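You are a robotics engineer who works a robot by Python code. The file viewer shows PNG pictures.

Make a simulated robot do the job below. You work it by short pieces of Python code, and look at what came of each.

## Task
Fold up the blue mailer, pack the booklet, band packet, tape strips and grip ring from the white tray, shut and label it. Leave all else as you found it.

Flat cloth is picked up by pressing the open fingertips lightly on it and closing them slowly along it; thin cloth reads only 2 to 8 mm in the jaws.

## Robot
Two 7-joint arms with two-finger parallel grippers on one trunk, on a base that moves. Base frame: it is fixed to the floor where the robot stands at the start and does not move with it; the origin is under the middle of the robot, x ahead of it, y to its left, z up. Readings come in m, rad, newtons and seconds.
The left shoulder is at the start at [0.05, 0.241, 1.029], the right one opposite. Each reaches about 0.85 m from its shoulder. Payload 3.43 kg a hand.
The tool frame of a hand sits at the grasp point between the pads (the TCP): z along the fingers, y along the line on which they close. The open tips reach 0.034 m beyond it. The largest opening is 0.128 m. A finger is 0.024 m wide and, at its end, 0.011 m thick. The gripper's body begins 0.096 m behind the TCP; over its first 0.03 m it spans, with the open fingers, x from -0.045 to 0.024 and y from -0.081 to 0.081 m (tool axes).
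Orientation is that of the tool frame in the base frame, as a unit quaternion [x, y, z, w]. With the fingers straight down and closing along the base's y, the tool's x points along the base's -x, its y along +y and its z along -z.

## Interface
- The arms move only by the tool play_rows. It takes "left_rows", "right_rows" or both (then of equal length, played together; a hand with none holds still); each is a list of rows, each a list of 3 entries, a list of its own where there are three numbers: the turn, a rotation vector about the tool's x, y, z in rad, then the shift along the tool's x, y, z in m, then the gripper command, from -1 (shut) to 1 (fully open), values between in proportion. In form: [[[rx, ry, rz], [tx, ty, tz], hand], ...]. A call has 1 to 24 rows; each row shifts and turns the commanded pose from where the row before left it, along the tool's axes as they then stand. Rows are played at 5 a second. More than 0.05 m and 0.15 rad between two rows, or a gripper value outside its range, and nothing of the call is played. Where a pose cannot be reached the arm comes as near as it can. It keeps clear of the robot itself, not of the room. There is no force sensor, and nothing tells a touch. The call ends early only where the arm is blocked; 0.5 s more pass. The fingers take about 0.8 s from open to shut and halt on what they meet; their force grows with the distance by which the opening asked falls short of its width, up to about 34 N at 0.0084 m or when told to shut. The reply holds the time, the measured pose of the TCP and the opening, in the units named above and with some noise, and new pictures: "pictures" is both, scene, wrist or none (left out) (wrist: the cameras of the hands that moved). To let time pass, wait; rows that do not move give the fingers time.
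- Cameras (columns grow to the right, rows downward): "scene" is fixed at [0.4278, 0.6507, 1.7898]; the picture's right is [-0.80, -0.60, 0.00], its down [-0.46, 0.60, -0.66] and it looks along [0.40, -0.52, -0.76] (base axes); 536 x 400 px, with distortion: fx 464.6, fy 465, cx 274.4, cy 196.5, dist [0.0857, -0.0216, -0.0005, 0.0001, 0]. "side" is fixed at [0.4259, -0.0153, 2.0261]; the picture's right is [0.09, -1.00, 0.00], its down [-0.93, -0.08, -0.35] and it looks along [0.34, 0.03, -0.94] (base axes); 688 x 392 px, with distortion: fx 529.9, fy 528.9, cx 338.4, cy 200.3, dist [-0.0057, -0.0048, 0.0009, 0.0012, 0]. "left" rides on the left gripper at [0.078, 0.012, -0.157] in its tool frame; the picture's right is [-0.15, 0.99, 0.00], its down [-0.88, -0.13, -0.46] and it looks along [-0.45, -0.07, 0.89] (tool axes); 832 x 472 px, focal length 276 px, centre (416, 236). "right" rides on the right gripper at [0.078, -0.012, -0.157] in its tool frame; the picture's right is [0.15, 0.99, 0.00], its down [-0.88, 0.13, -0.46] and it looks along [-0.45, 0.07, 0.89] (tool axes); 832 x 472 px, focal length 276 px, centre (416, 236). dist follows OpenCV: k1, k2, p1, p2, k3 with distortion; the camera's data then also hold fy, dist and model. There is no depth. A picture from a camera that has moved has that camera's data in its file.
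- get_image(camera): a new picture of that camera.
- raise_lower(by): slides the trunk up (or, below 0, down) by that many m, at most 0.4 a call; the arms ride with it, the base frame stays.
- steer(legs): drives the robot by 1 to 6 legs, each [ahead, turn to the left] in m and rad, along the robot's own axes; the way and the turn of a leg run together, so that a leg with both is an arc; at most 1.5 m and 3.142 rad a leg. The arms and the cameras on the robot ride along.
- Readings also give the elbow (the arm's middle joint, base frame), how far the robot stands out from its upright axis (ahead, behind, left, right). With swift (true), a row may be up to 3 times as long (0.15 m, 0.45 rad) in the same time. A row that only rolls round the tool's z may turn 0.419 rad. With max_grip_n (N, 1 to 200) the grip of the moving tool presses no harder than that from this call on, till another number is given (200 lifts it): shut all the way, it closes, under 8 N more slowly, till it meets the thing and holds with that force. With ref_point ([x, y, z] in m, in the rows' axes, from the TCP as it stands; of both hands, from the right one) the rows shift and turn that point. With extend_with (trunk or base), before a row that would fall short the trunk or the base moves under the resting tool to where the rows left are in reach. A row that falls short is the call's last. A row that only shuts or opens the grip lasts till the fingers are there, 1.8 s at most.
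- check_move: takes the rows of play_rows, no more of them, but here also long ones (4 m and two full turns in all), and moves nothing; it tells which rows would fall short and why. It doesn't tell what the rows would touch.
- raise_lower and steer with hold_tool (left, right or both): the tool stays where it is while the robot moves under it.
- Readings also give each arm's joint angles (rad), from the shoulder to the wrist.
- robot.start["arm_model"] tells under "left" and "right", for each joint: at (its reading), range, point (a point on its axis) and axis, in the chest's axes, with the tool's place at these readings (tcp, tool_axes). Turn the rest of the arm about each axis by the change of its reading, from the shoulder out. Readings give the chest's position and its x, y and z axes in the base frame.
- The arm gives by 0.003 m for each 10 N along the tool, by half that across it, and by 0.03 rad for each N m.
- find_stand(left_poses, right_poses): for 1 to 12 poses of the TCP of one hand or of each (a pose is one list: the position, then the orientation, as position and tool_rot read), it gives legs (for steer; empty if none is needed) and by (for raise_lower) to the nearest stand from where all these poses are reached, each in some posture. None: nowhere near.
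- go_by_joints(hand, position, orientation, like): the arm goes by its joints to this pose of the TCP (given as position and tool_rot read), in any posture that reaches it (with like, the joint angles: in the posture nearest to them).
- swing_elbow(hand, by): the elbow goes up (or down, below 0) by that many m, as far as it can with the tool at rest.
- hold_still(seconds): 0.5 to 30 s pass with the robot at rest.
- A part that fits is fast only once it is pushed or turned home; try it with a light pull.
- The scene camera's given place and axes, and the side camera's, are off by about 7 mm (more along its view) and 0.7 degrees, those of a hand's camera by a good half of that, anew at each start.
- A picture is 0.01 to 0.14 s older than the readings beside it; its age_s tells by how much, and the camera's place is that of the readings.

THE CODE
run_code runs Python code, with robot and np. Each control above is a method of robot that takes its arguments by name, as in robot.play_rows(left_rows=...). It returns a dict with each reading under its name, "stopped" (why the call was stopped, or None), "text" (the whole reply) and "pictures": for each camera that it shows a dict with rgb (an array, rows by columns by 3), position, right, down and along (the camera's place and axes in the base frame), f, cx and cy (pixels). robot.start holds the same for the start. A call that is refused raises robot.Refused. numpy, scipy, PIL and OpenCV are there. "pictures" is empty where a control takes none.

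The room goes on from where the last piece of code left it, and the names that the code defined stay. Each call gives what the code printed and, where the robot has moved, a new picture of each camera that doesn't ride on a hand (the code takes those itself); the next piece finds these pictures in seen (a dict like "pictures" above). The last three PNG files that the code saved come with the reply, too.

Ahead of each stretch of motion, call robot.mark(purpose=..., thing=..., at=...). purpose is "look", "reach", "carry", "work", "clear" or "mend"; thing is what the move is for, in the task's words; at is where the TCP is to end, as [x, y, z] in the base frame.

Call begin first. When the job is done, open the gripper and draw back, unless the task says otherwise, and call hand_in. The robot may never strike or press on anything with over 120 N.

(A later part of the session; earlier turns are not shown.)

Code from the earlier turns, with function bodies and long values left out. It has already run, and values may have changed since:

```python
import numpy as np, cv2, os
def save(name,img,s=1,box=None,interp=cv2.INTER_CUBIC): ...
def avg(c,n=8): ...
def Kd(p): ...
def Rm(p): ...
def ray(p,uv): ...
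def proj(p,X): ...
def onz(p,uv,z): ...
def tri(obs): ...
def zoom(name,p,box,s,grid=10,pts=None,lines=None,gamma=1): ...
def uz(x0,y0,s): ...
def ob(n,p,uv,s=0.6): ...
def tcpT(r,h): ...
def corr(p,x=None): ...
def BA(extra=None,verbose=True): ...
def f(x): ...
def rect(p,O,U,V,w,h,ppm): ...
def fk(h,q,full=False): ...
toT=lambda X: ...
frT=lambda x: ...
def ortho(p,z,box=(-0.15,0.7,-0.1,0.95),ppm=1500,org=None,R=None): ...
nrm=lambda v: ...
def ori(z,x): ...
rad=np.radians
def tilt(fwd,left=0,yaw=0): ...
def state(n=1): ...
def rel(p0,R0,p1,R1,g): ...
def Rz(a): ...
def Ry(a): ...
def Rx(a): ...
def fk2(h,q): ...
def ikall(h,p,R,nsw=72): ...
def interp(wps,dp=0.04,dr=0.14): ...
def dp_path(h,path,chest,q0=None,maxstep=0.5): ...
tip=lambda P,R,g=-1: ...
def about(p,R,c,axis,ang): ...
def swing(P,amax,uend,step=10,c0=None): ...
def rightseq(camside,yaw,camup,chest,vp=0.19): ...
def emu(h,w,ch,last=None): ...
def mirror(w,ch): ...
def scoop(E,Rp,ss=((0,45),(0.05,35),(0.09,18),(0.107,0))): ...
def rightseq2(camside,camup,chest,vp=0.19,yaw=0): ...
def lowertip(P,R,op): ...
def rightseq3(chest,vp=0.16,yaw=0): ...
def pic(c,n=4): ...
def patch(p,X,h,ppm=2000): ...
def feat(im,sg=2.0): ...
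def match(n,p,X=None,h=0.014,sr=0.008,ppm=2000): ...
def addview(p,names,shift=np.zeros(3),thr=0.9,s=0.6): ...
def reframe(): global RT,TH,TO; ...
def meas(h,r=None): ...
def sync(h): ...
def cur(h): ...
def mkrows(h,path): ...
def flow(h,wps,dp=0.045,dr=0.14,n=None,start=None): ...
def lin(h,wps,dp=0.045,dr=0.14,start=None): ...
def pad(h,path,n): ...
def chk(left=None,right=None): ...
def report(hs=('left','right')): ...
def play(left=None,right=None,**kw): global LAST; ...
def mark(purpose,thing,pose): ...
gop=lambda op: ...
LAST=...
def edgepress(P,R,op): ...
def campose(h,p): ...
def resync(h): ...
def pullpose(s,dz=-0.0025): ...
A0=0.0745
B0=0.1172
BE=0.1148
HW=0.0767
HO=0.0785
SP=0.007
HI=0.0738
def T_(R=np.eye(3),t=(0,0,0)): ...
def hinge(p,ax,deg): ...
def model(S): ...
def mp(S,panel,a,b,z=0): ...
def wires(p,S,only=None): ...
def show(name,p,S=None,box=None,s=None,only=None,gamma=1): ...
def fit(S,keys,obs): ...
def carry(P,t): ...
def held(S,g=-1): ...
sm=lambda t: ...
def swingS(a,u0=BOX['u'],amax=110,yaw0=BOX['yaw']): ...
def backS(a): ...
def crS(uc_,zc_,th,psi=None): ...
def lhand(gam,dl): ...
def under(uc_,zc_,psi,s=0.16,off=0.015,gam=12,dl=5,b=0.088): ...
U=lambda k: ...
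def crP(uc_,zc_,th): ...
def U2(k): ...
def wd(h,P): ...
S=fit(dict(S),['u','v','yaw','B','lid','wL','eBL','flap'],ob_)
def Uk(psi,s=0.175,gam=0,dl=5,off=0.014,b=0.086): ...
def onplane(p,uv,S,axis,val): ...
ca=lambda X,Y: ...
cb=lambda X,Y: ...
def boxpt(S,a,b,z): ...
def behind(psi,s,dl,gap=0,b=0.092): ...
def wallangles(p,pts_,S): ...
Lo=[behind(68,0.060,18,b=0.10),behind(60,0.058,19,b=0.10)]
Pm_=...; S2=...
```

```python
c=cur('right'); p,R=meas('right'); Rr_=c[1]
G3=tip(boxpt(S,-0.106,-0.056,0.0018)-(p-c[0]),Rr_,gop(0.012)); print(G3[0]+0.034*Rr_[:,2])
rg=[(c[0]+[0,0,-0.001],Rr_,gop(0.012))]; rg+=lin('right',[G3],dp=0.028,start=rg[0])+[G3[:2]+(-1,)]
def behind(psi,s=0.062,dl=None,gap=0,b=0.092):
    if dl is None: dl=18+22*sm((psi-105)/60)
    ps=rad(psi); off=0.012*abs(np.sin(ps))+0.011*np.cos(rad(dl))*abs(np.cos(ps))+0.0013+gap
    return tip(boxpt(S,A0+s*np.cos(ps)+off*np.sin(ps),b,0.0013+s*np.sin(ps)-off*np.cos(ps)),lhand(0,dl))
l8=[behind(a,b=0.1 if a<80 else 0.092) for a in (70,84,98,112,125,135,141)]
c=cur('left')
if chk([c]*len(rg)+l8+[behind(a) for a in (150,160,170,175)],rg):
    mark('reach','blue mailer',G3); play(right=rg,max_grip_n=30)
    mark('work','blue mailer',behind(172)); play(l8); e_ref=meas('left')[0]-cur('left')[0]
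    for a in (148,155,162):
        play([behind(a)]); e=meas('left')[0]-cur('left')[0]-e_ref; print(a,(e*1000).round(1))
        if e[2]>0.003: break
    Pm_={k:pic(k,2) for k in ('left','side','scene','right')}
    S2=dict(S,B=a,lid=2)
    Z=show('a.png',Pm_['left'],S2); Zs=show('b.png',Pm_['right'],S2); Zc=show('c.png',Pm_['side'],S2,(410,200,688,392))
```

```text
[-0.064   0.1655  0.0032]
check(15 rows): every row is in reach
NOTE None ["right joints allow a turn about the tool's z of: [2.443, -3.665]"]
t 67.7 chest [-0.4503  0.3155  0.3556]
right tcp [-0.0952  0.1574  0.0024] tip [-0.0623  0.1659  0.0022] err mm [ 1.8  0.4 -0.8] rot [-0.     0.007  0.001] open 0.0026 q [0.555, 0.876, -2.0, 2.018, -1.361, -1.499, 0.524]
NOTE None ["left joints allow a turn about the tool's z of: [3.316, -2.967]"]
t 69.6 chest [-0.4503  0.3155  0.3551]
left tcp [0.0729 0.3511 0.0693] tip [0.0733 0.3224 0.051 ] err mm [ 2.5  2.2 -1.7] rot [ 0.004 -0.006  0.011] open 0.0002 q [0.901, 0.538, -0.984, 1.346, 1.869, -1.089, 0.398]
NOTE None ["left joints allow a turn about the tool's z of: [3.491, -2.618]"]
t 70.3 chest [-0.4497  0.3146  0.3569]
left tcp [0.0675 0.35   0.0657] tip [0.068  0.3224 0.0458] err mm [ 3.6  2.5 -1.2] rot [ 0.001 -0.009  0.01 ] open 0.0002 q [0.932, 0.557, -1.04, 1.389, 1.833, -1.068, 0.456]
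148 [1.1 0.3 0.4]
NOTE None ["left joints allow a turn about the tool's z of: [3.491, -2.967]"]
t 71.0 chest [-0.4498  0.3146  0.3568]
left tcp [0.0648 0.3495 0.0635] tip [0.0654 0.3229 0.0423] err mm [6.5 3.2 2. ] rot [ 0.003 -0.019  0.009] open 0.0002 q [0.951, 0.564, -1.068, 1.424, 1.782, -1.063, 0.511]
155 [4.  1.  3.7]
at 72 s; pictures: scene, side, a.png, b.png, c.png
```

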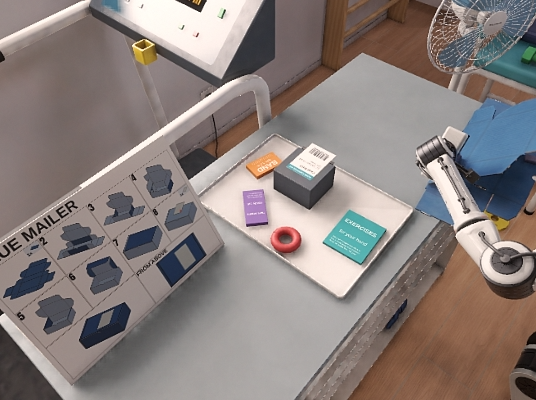

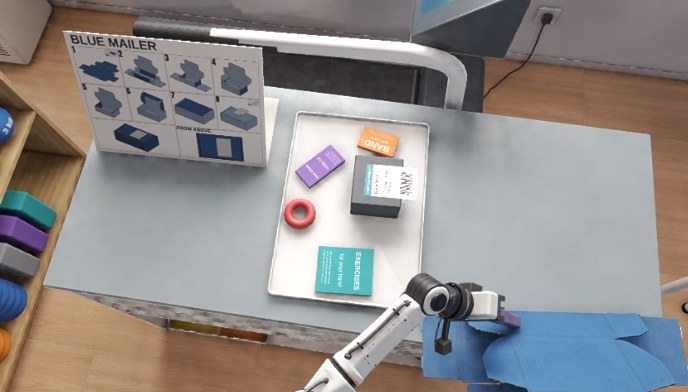

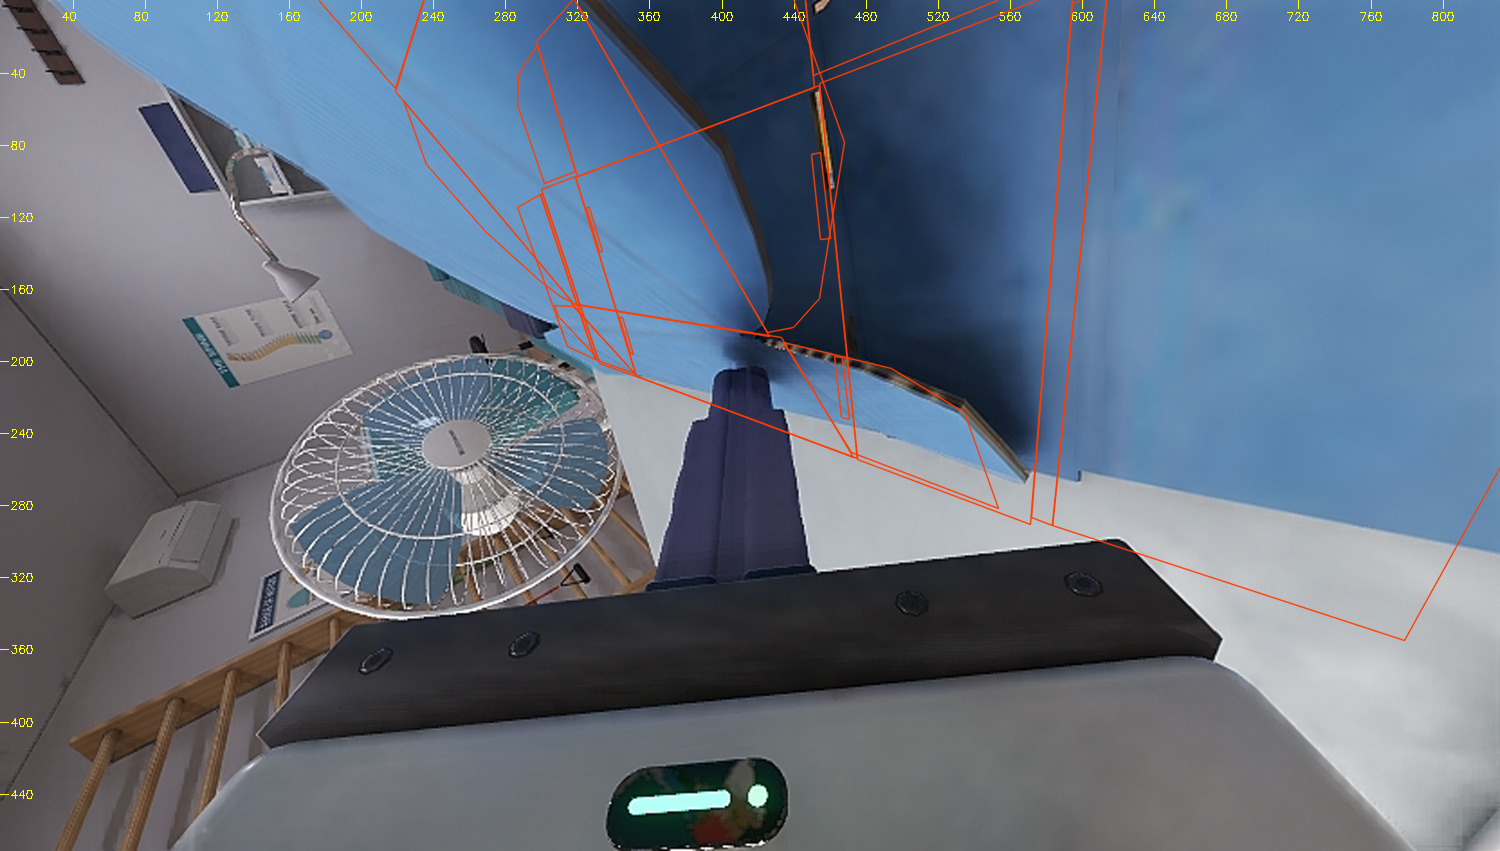

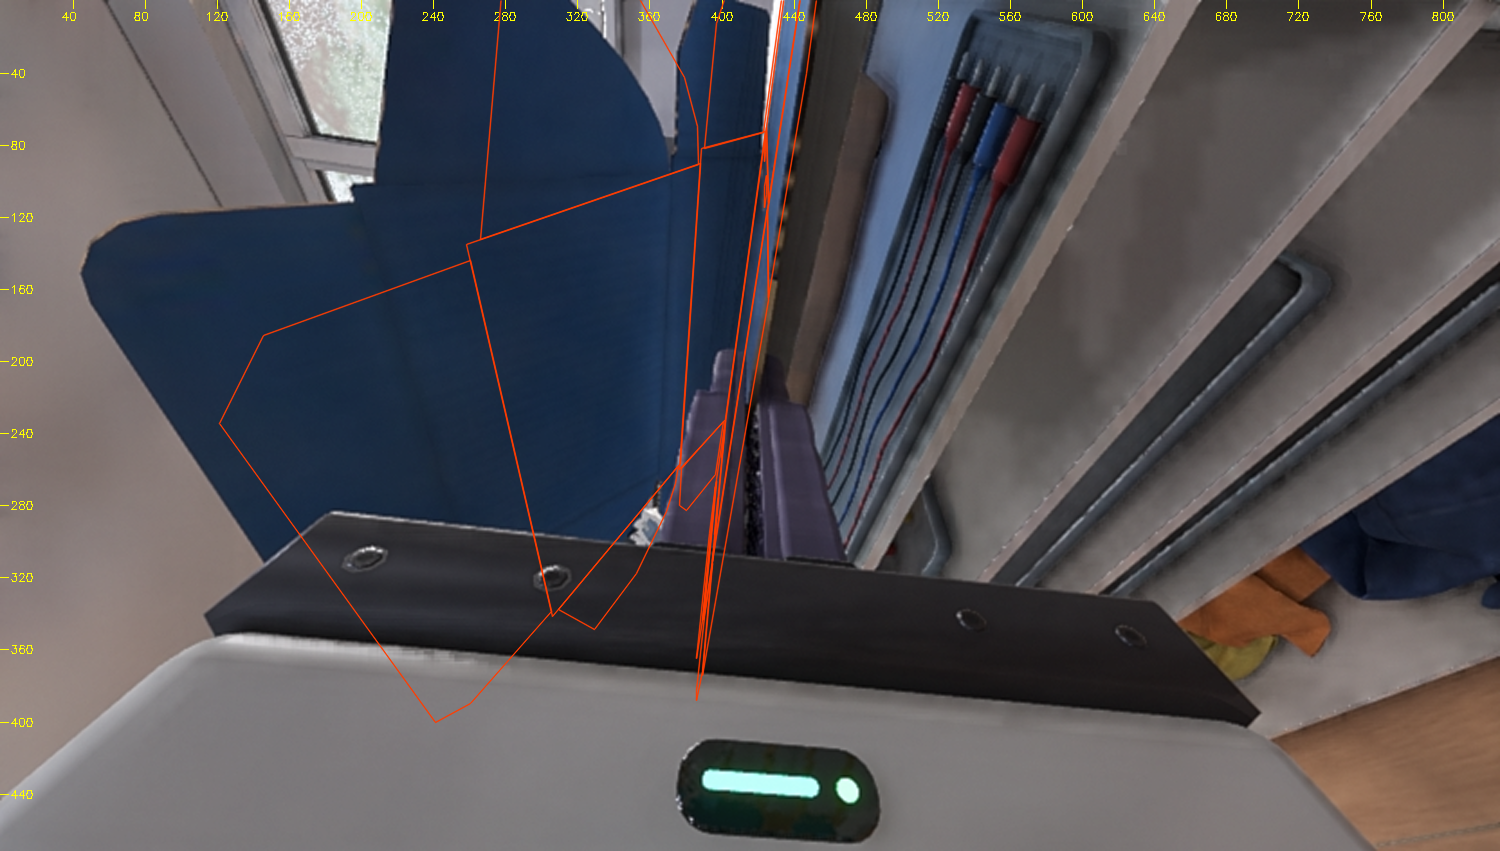

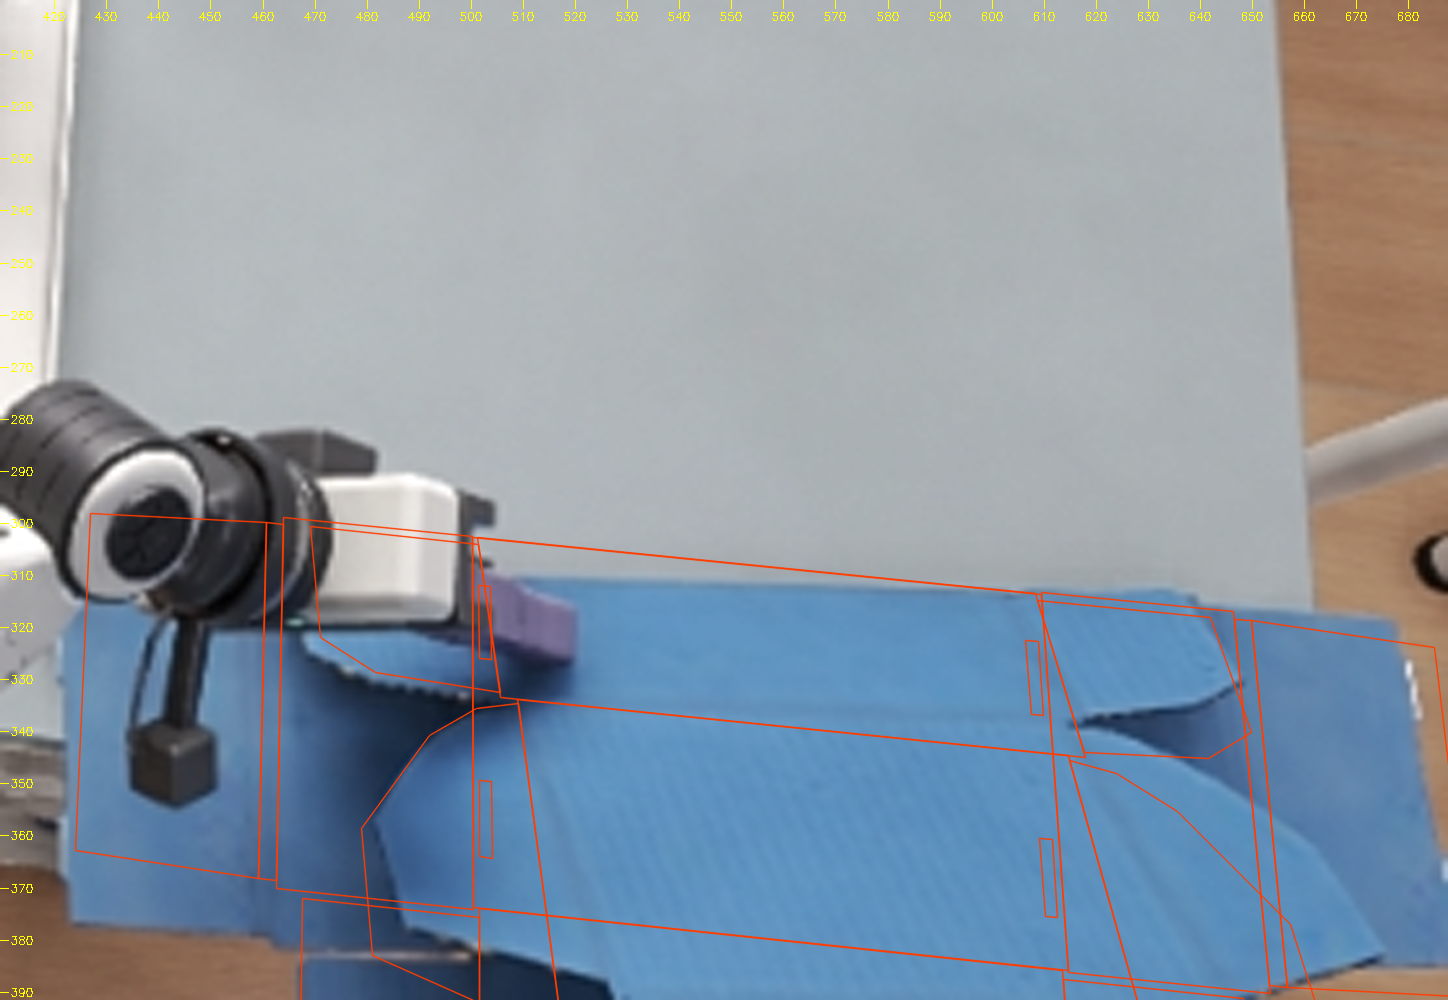

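```python
import inspect
Pm_={c:pic(c) for c in ('left','right','side','scene')}
S['B']=137
Z=show('a.png',Pm_['left'],S);Zs=show('b.png',Pm_['right'],S);Zc=show('c.png',Pm_['side'],S,(410,160,688,392))
```

```text
at 72 s; pictures: a.png, b.png, c.png
```

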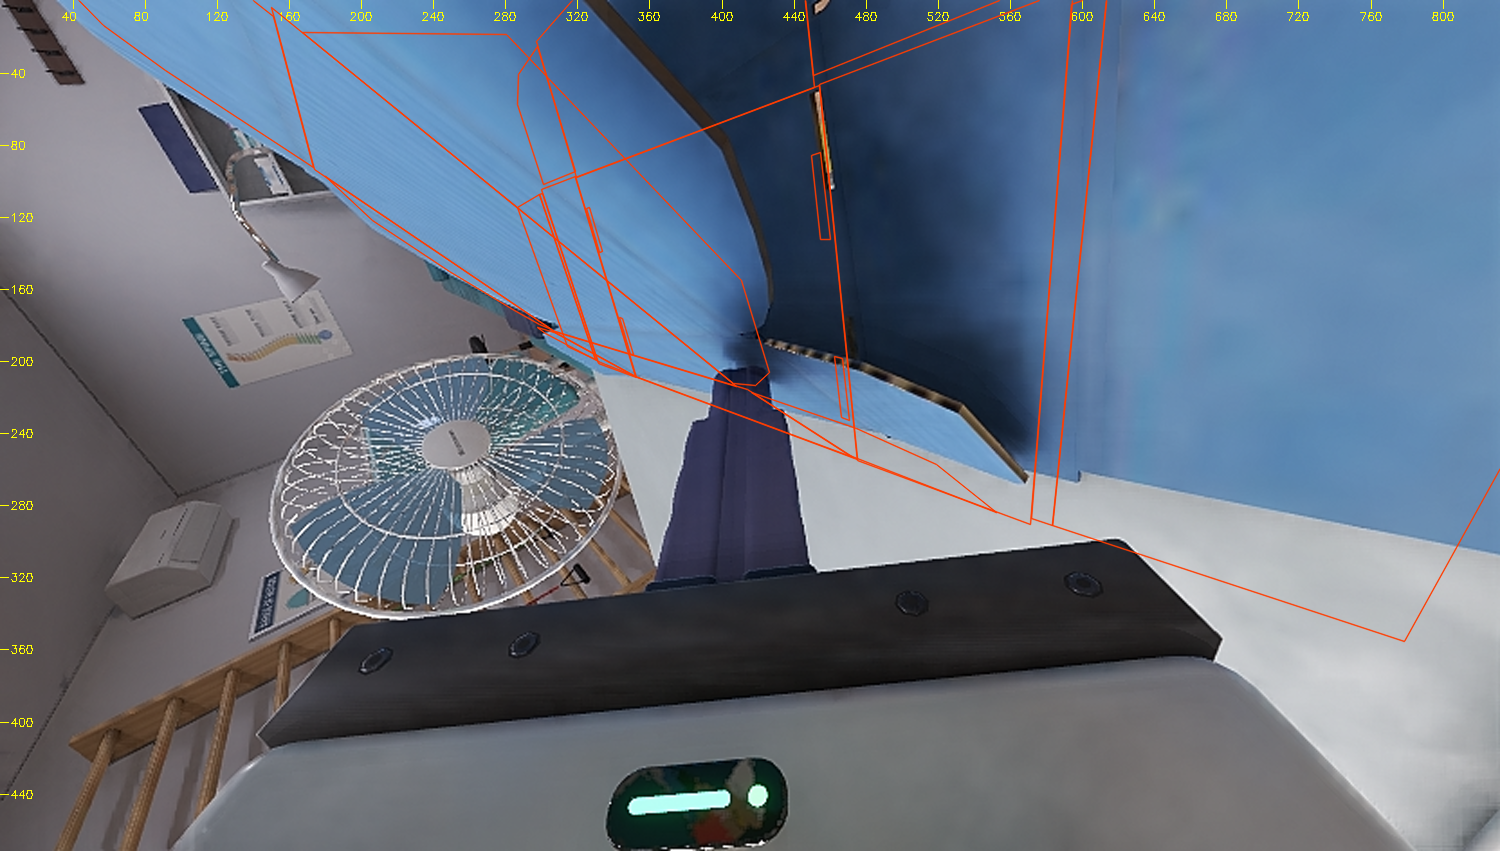

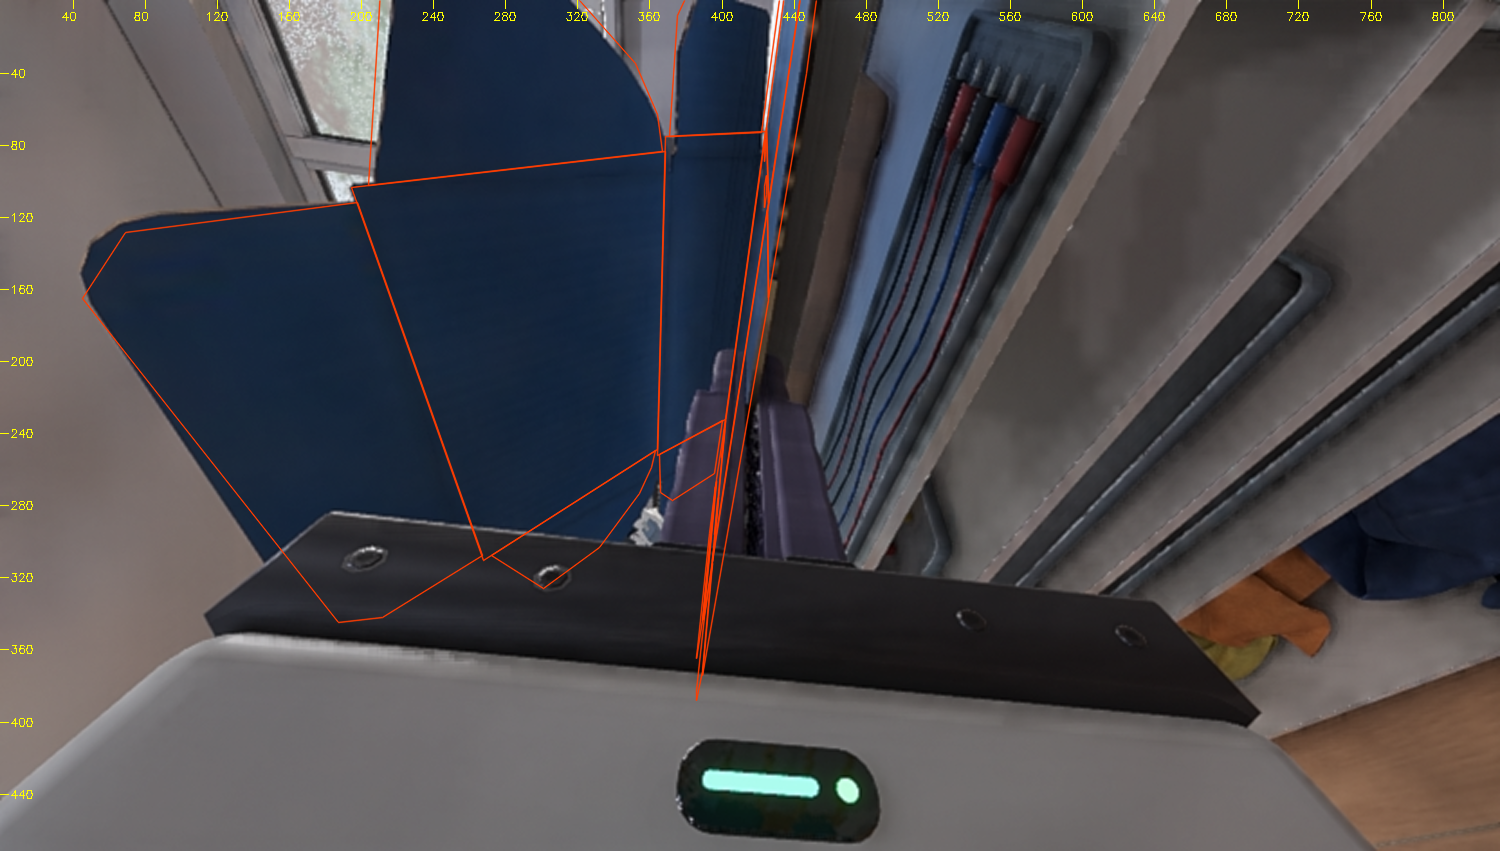

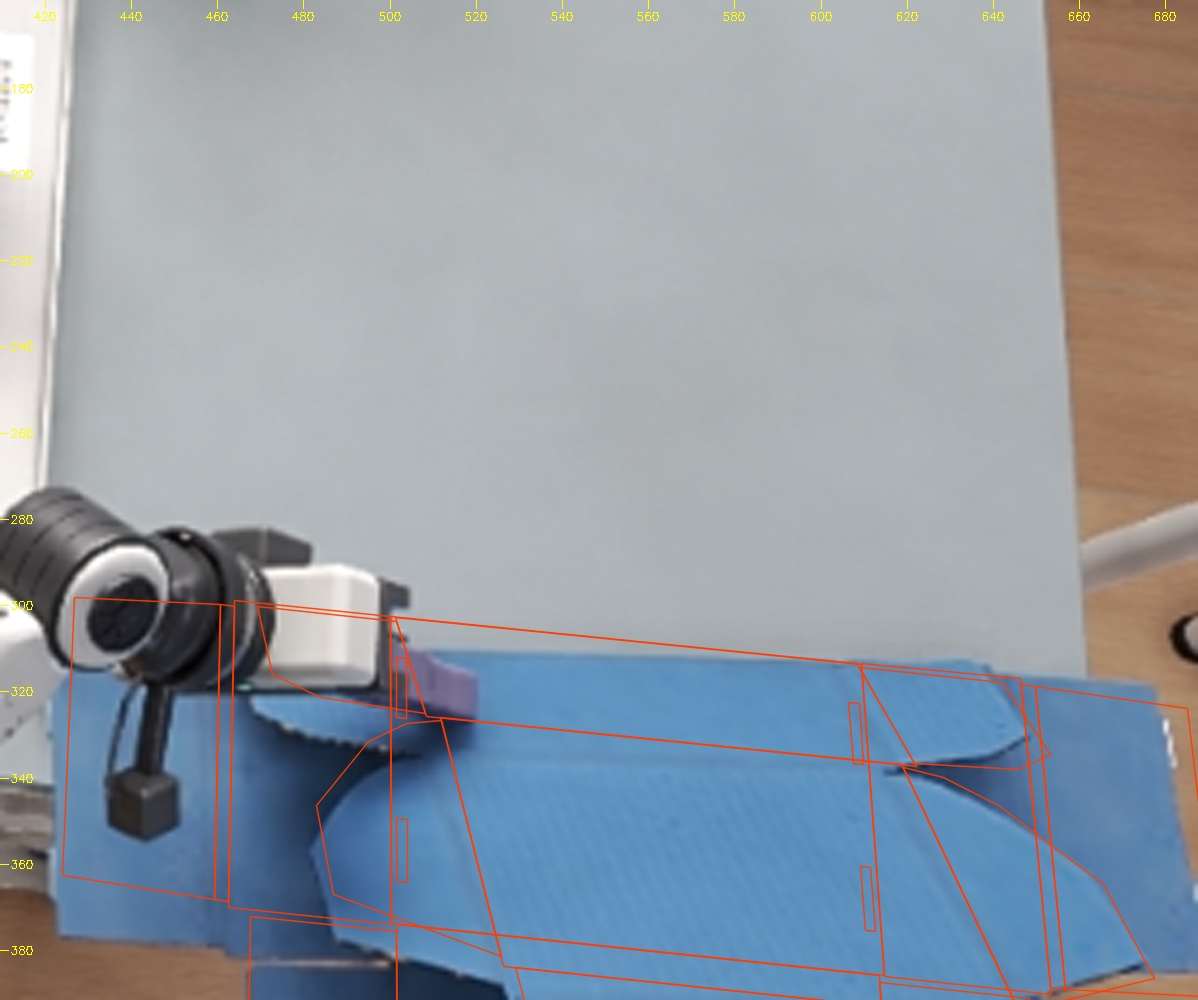

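```python
b1=B0+HO;b2=b1+SP;b3=b2+HI
obs=[(Pm_['side'],Zc(1157,686),'iR',.0685,-b3),(Pm_['side'],Zc(58,935),'iL',-.0685,b3),
     (Pm_['left'],Z(1080,481),'oL',.075,b1),(Pm_['left'],Z(1027,481),'eBL',.078,.185),(Pm_['left'],Z(961,406),'eBL',.132,.185),
     (Pm_['side'],Zc(886,772),'B',A0+HW,-BE)]
S=fit(S,['u','v','yaw','B'],obs)
Z=show('a.png',Pm_['left'],S);Zs=show('b.png',Pm_['scene'],S);Zc=show('c.png',Pm_['side'],S,(410,260,688,392))
print(cur('left')[0],meas('left')[0],cur('right')[0],meas('right')[0], LAST['right_opening'] if 'right_opening' in LAST else [k for k in LAST])
```

```text
{'u': 0.0298, 'v': 0.2333, 'yaw': 6.4222, 'B': 137.1388} res [0.5 0.8 4.1 4.  2.  2.7]
[0.0583 0.3463 0.0615] [0.0648 0.3495 0.0635] [-0.0969  0.157   0.0032] [-0.0989  0.1567  0.0018] 0.0024
at 72 s; pictures: a.png, b.png, c.png
```

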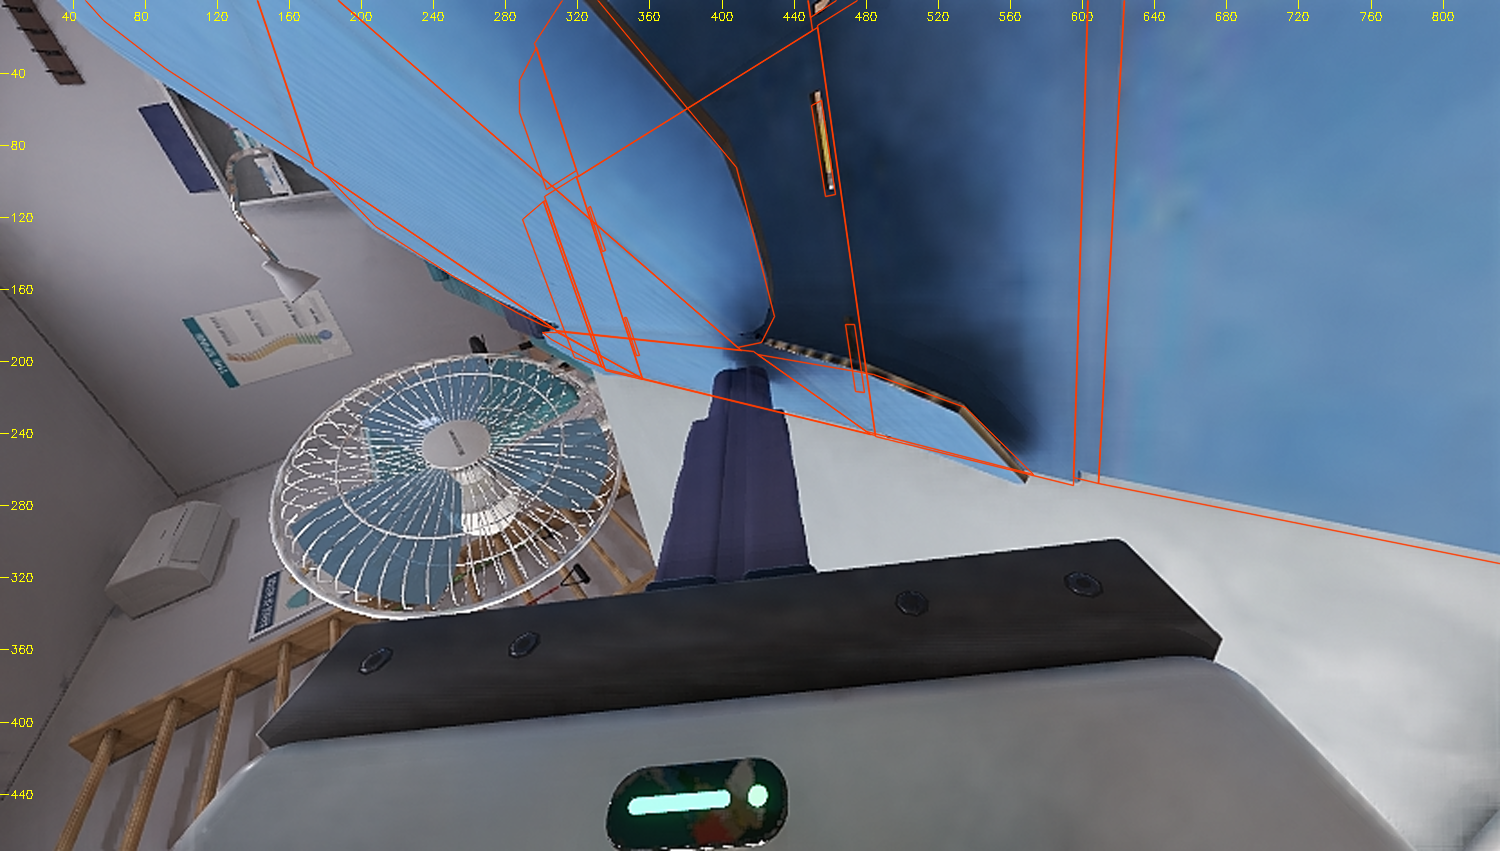

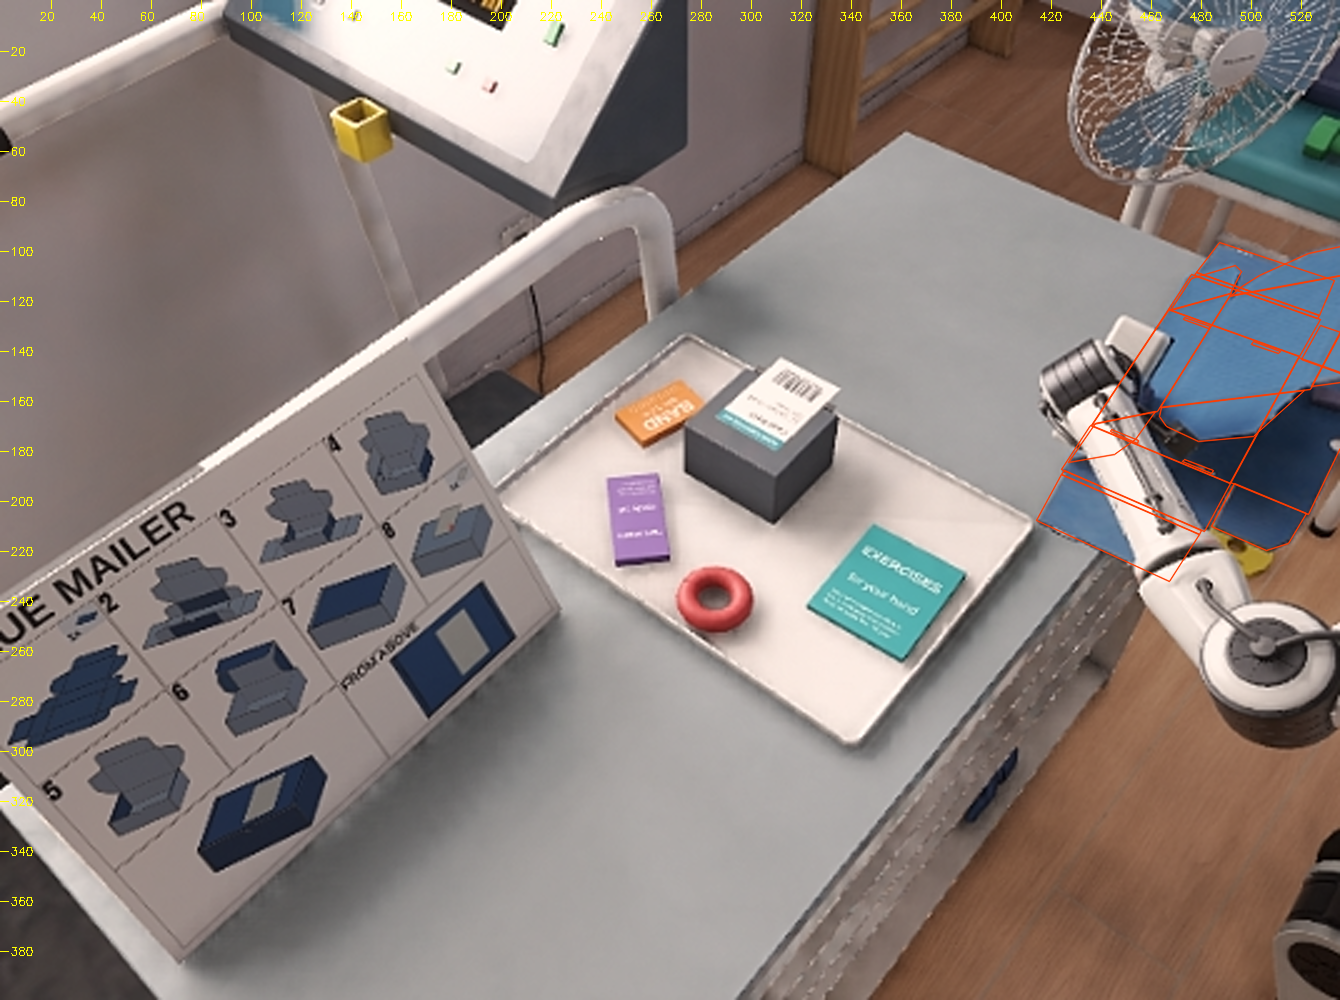

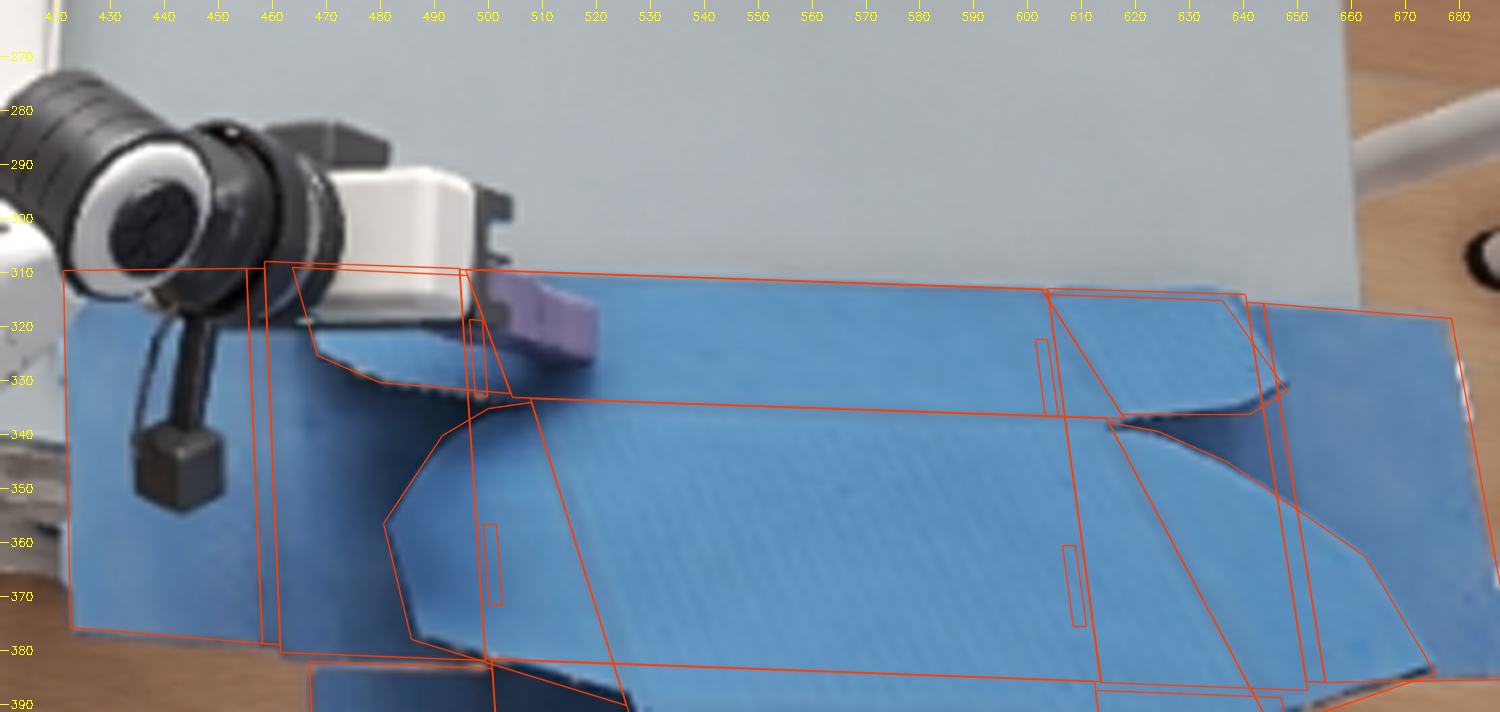

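```python
def behind2(psi,s,dl,b,gap=0):
    ps=rad(psi); off=0.012*abs(np.sin(ps))+0.011*np.cos(rad(dl))*abs(np.cos(ps))+0.0013+gap
    return tip(boxpt(S,A0+s*np.cos(ps)+off*np.sin(ps),b,0.0013+s*np.sin(ps)-off*np.cos(ps)),lhand(0,dl))
P0=behind2(137,0.046,37.5,0.088,gap=-0.001); print(P0[0],meas('left')[0],cur('left')[0])
mark('work','blue mailer back wall',P0)
play(left=lin('left',[P0]))
robot.hold_still(seconds=8)
wp=[behind2(p,0.046,dl,0.088) for p,dl in ((125,36),(110,34),(95,33),(84,33))]
mark('work','blue mailer back wall',wp[-1])
play(left=flow('left',wp,dp=0.012))
Pm_={c:pic(c) for c in ('left','right','side')}
S['B']=84
Z=show('a.png',Pm_['left'],S);Zs=show('b.png',Pm_['right'],S);Zc=show('c.png',Pm_['side'],S,(410,200,688,392))
```

```text
[0.0707 0.3534 0.0642] [0.0648 0.3495 0.0635] [0.0583 0.3463 0.0615]
NOTE None ["left joints allow a turn about the tool's z of: [3.491, -2.618]"]
t 72.3 chest [-0.45    0.3145  0.3568]
left tcp [0.0705 0.3535 0.0644] tip [0.0706 0.3265 0.0437] err mm [-0.1  0.   0.2] rot [-0.    -0.001  0.   ] open 0.0002 q [0.955, 0.545, -1.052, 1.365, 1.819, -1.096, 0.468]
NOTE None ["left joints allow a turn about the tool's z of: [3.142, -2.793]"]
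t 81.5 chest [-0.4493  0.3145  0.3567]
left tcp [0.1129 0.3607 0.0631] tip [0.1127 0.3323 0.0445] err mm [ 0.  1. -1.] rot [ 0.002  0.003 -0.003] open 0.0002 q [0.983, 0.429, -0.984, 1.066, 1.911, -1.19, 0.255]
at 81 s; pictures: scene, side, a.png, b.png, c.png
```

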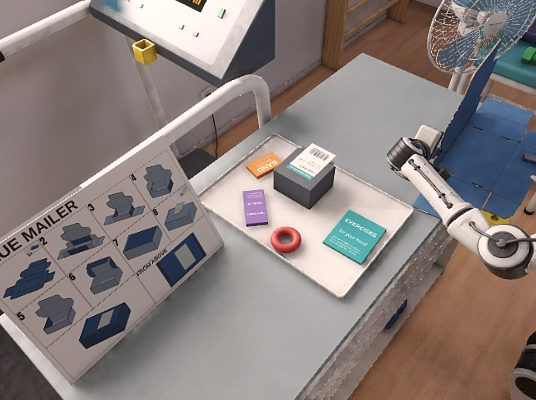

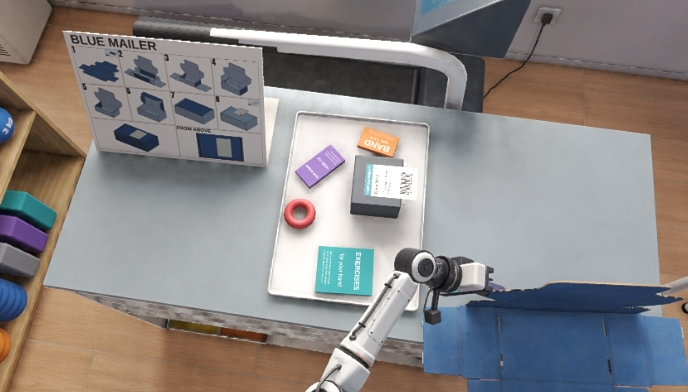

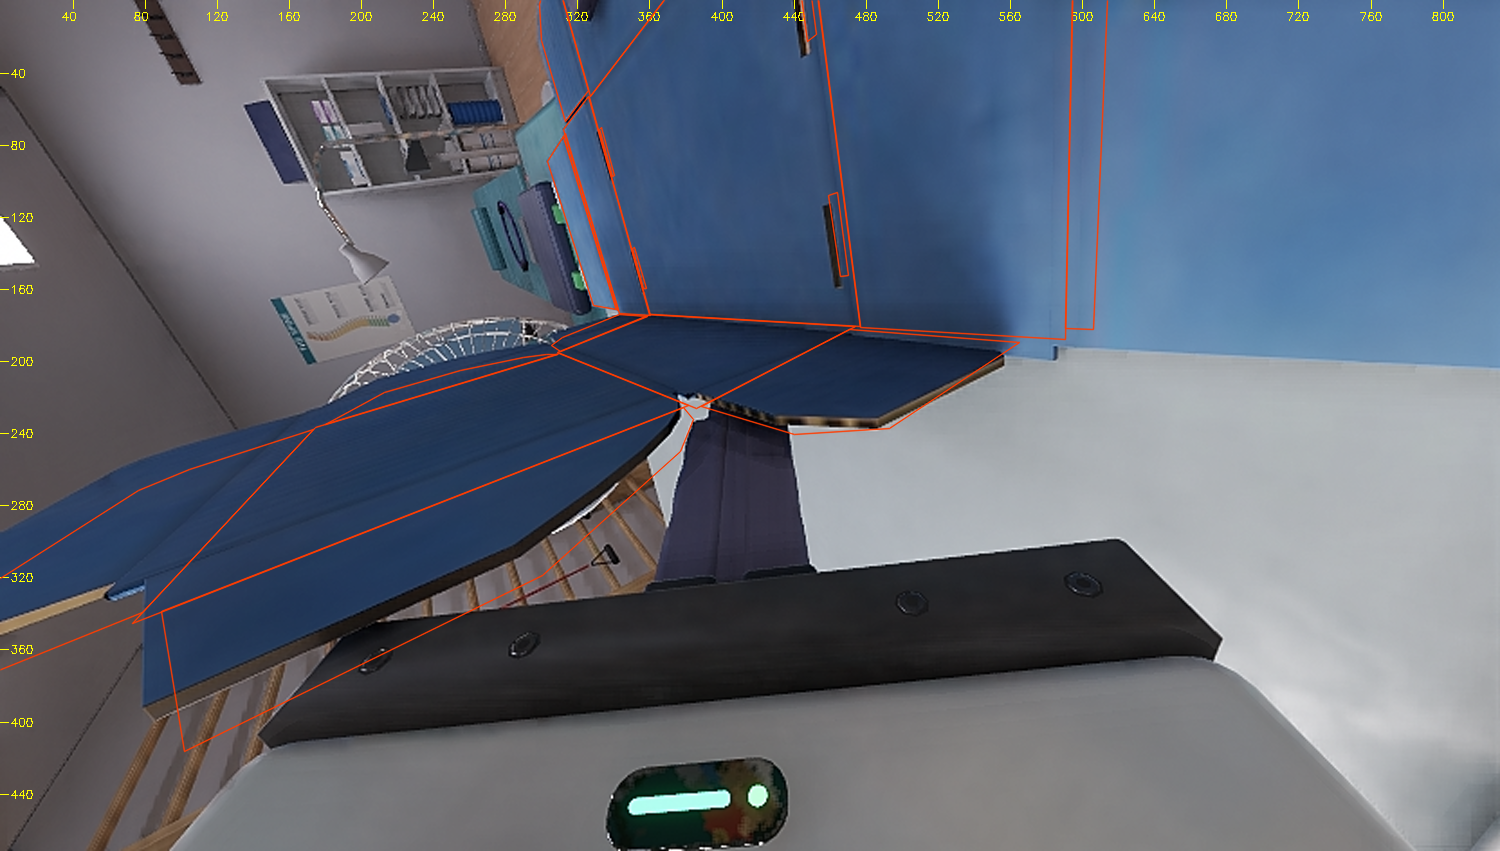

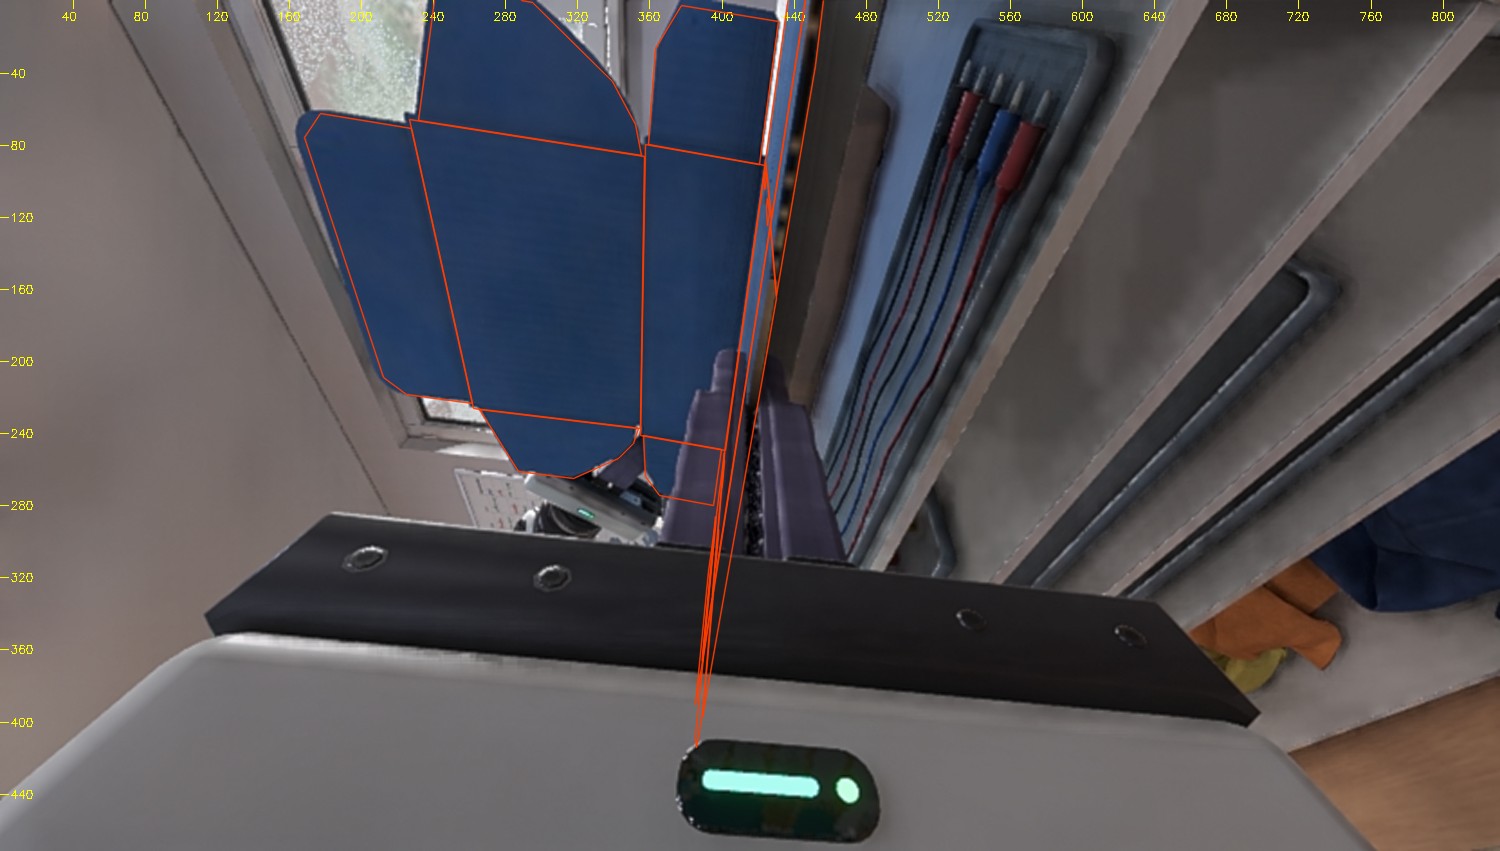

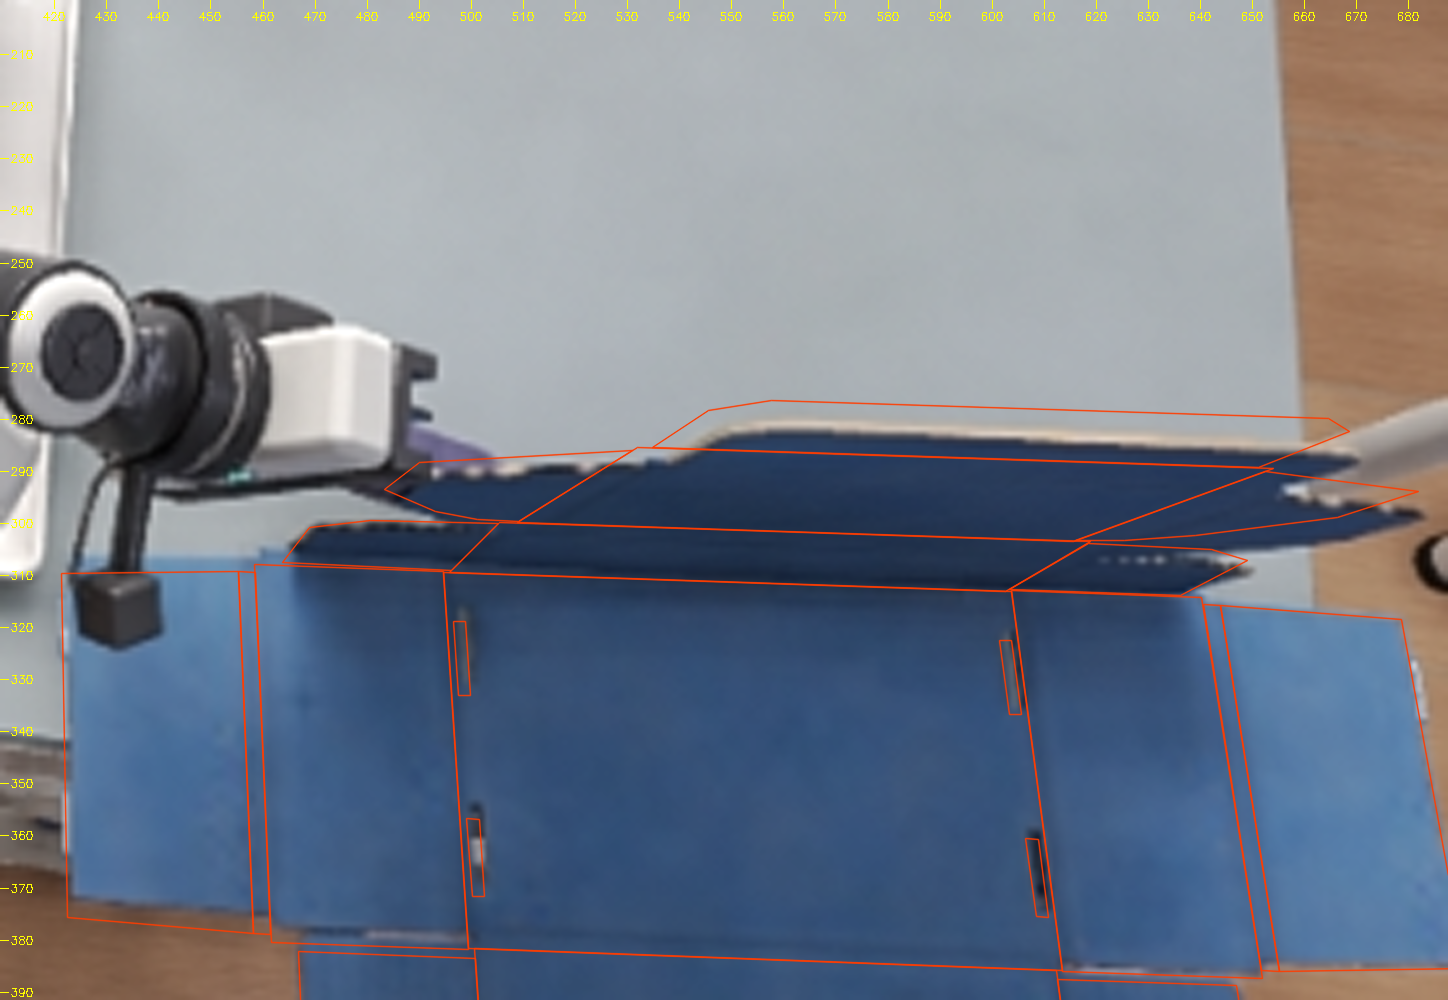

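```python
obs=[(Pm_['side'],Zc(67,898),'iL',-.0685,b3),(Pm_['left'],Z(1057,360),'oL',.075,b1),(Pm_['left'],Z(1004,360),'eBL',.078,.185),(Pm_['left'],Z(879,421),'eBL',.132,.185),
     (Pm_['left'],Z(150,712),'wL',A0+HW+.114,.175),(Pm_['side'],Zc(1409,618),'iR',.0685,-b3),(Pm_['left'],Z(838,287),'base',.0545,.112)]
S=fit(S,['u','v','yaw','B'],obs)
def bx(R): return Rz(rad(S['yaw']))@R
def Lf(a,b,z,dl=33,gam=0): return tip(boxpt(S,a,b,z),lhand(gam,dl))
wp=[Lf(0.097,0.125,0.040),Lf(0.096,0.160,0.034),Lf(0.066,0.152,0.036),Lf(0.043,0.131,0.040)]
pl=flow('left',wp,dp=0.016)
if chk(left=pl):
    mark('work','blue mailer back left ear',wp[-1]); play(left=pl)
Pm_={c:pic(c) for c in ('left','right','side')}
S['B']=65;S['eBL']=72
Z=show('a.png',Pm_['left'],S);Zs=show('b.png',Pm_['right'],S);Zc=show('c.png',Pm_['side'],S,(410,200,688,392))
```

```text
{'u': 0.0326, 'v': 0.2326, 'yaw': 5.7589, 'B': 87.695} res [0.8 2.3 4.8 5.2 4.  0.6 2.5]
check(9 rows): every row is in reach
NOTE None ["left joints allow a turn about the tool's z of: [3.316, -2.793]"]
t 83.6 chest [-0.4503  0.3141  0.3559]
left tcp [0.0613 0.3964 0.0581] tip [0.0613 0.368  0.0394] err mm [-0.9  0.7 -0.4] rot [0.007 0.001 0.   ] open 0.0002 q [0.862, 0.635, -0.965, 1.372, 1.918, -1.133, 0.326]
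at 84 s; pictures: scene, side, a.png, b.png, c.png
```

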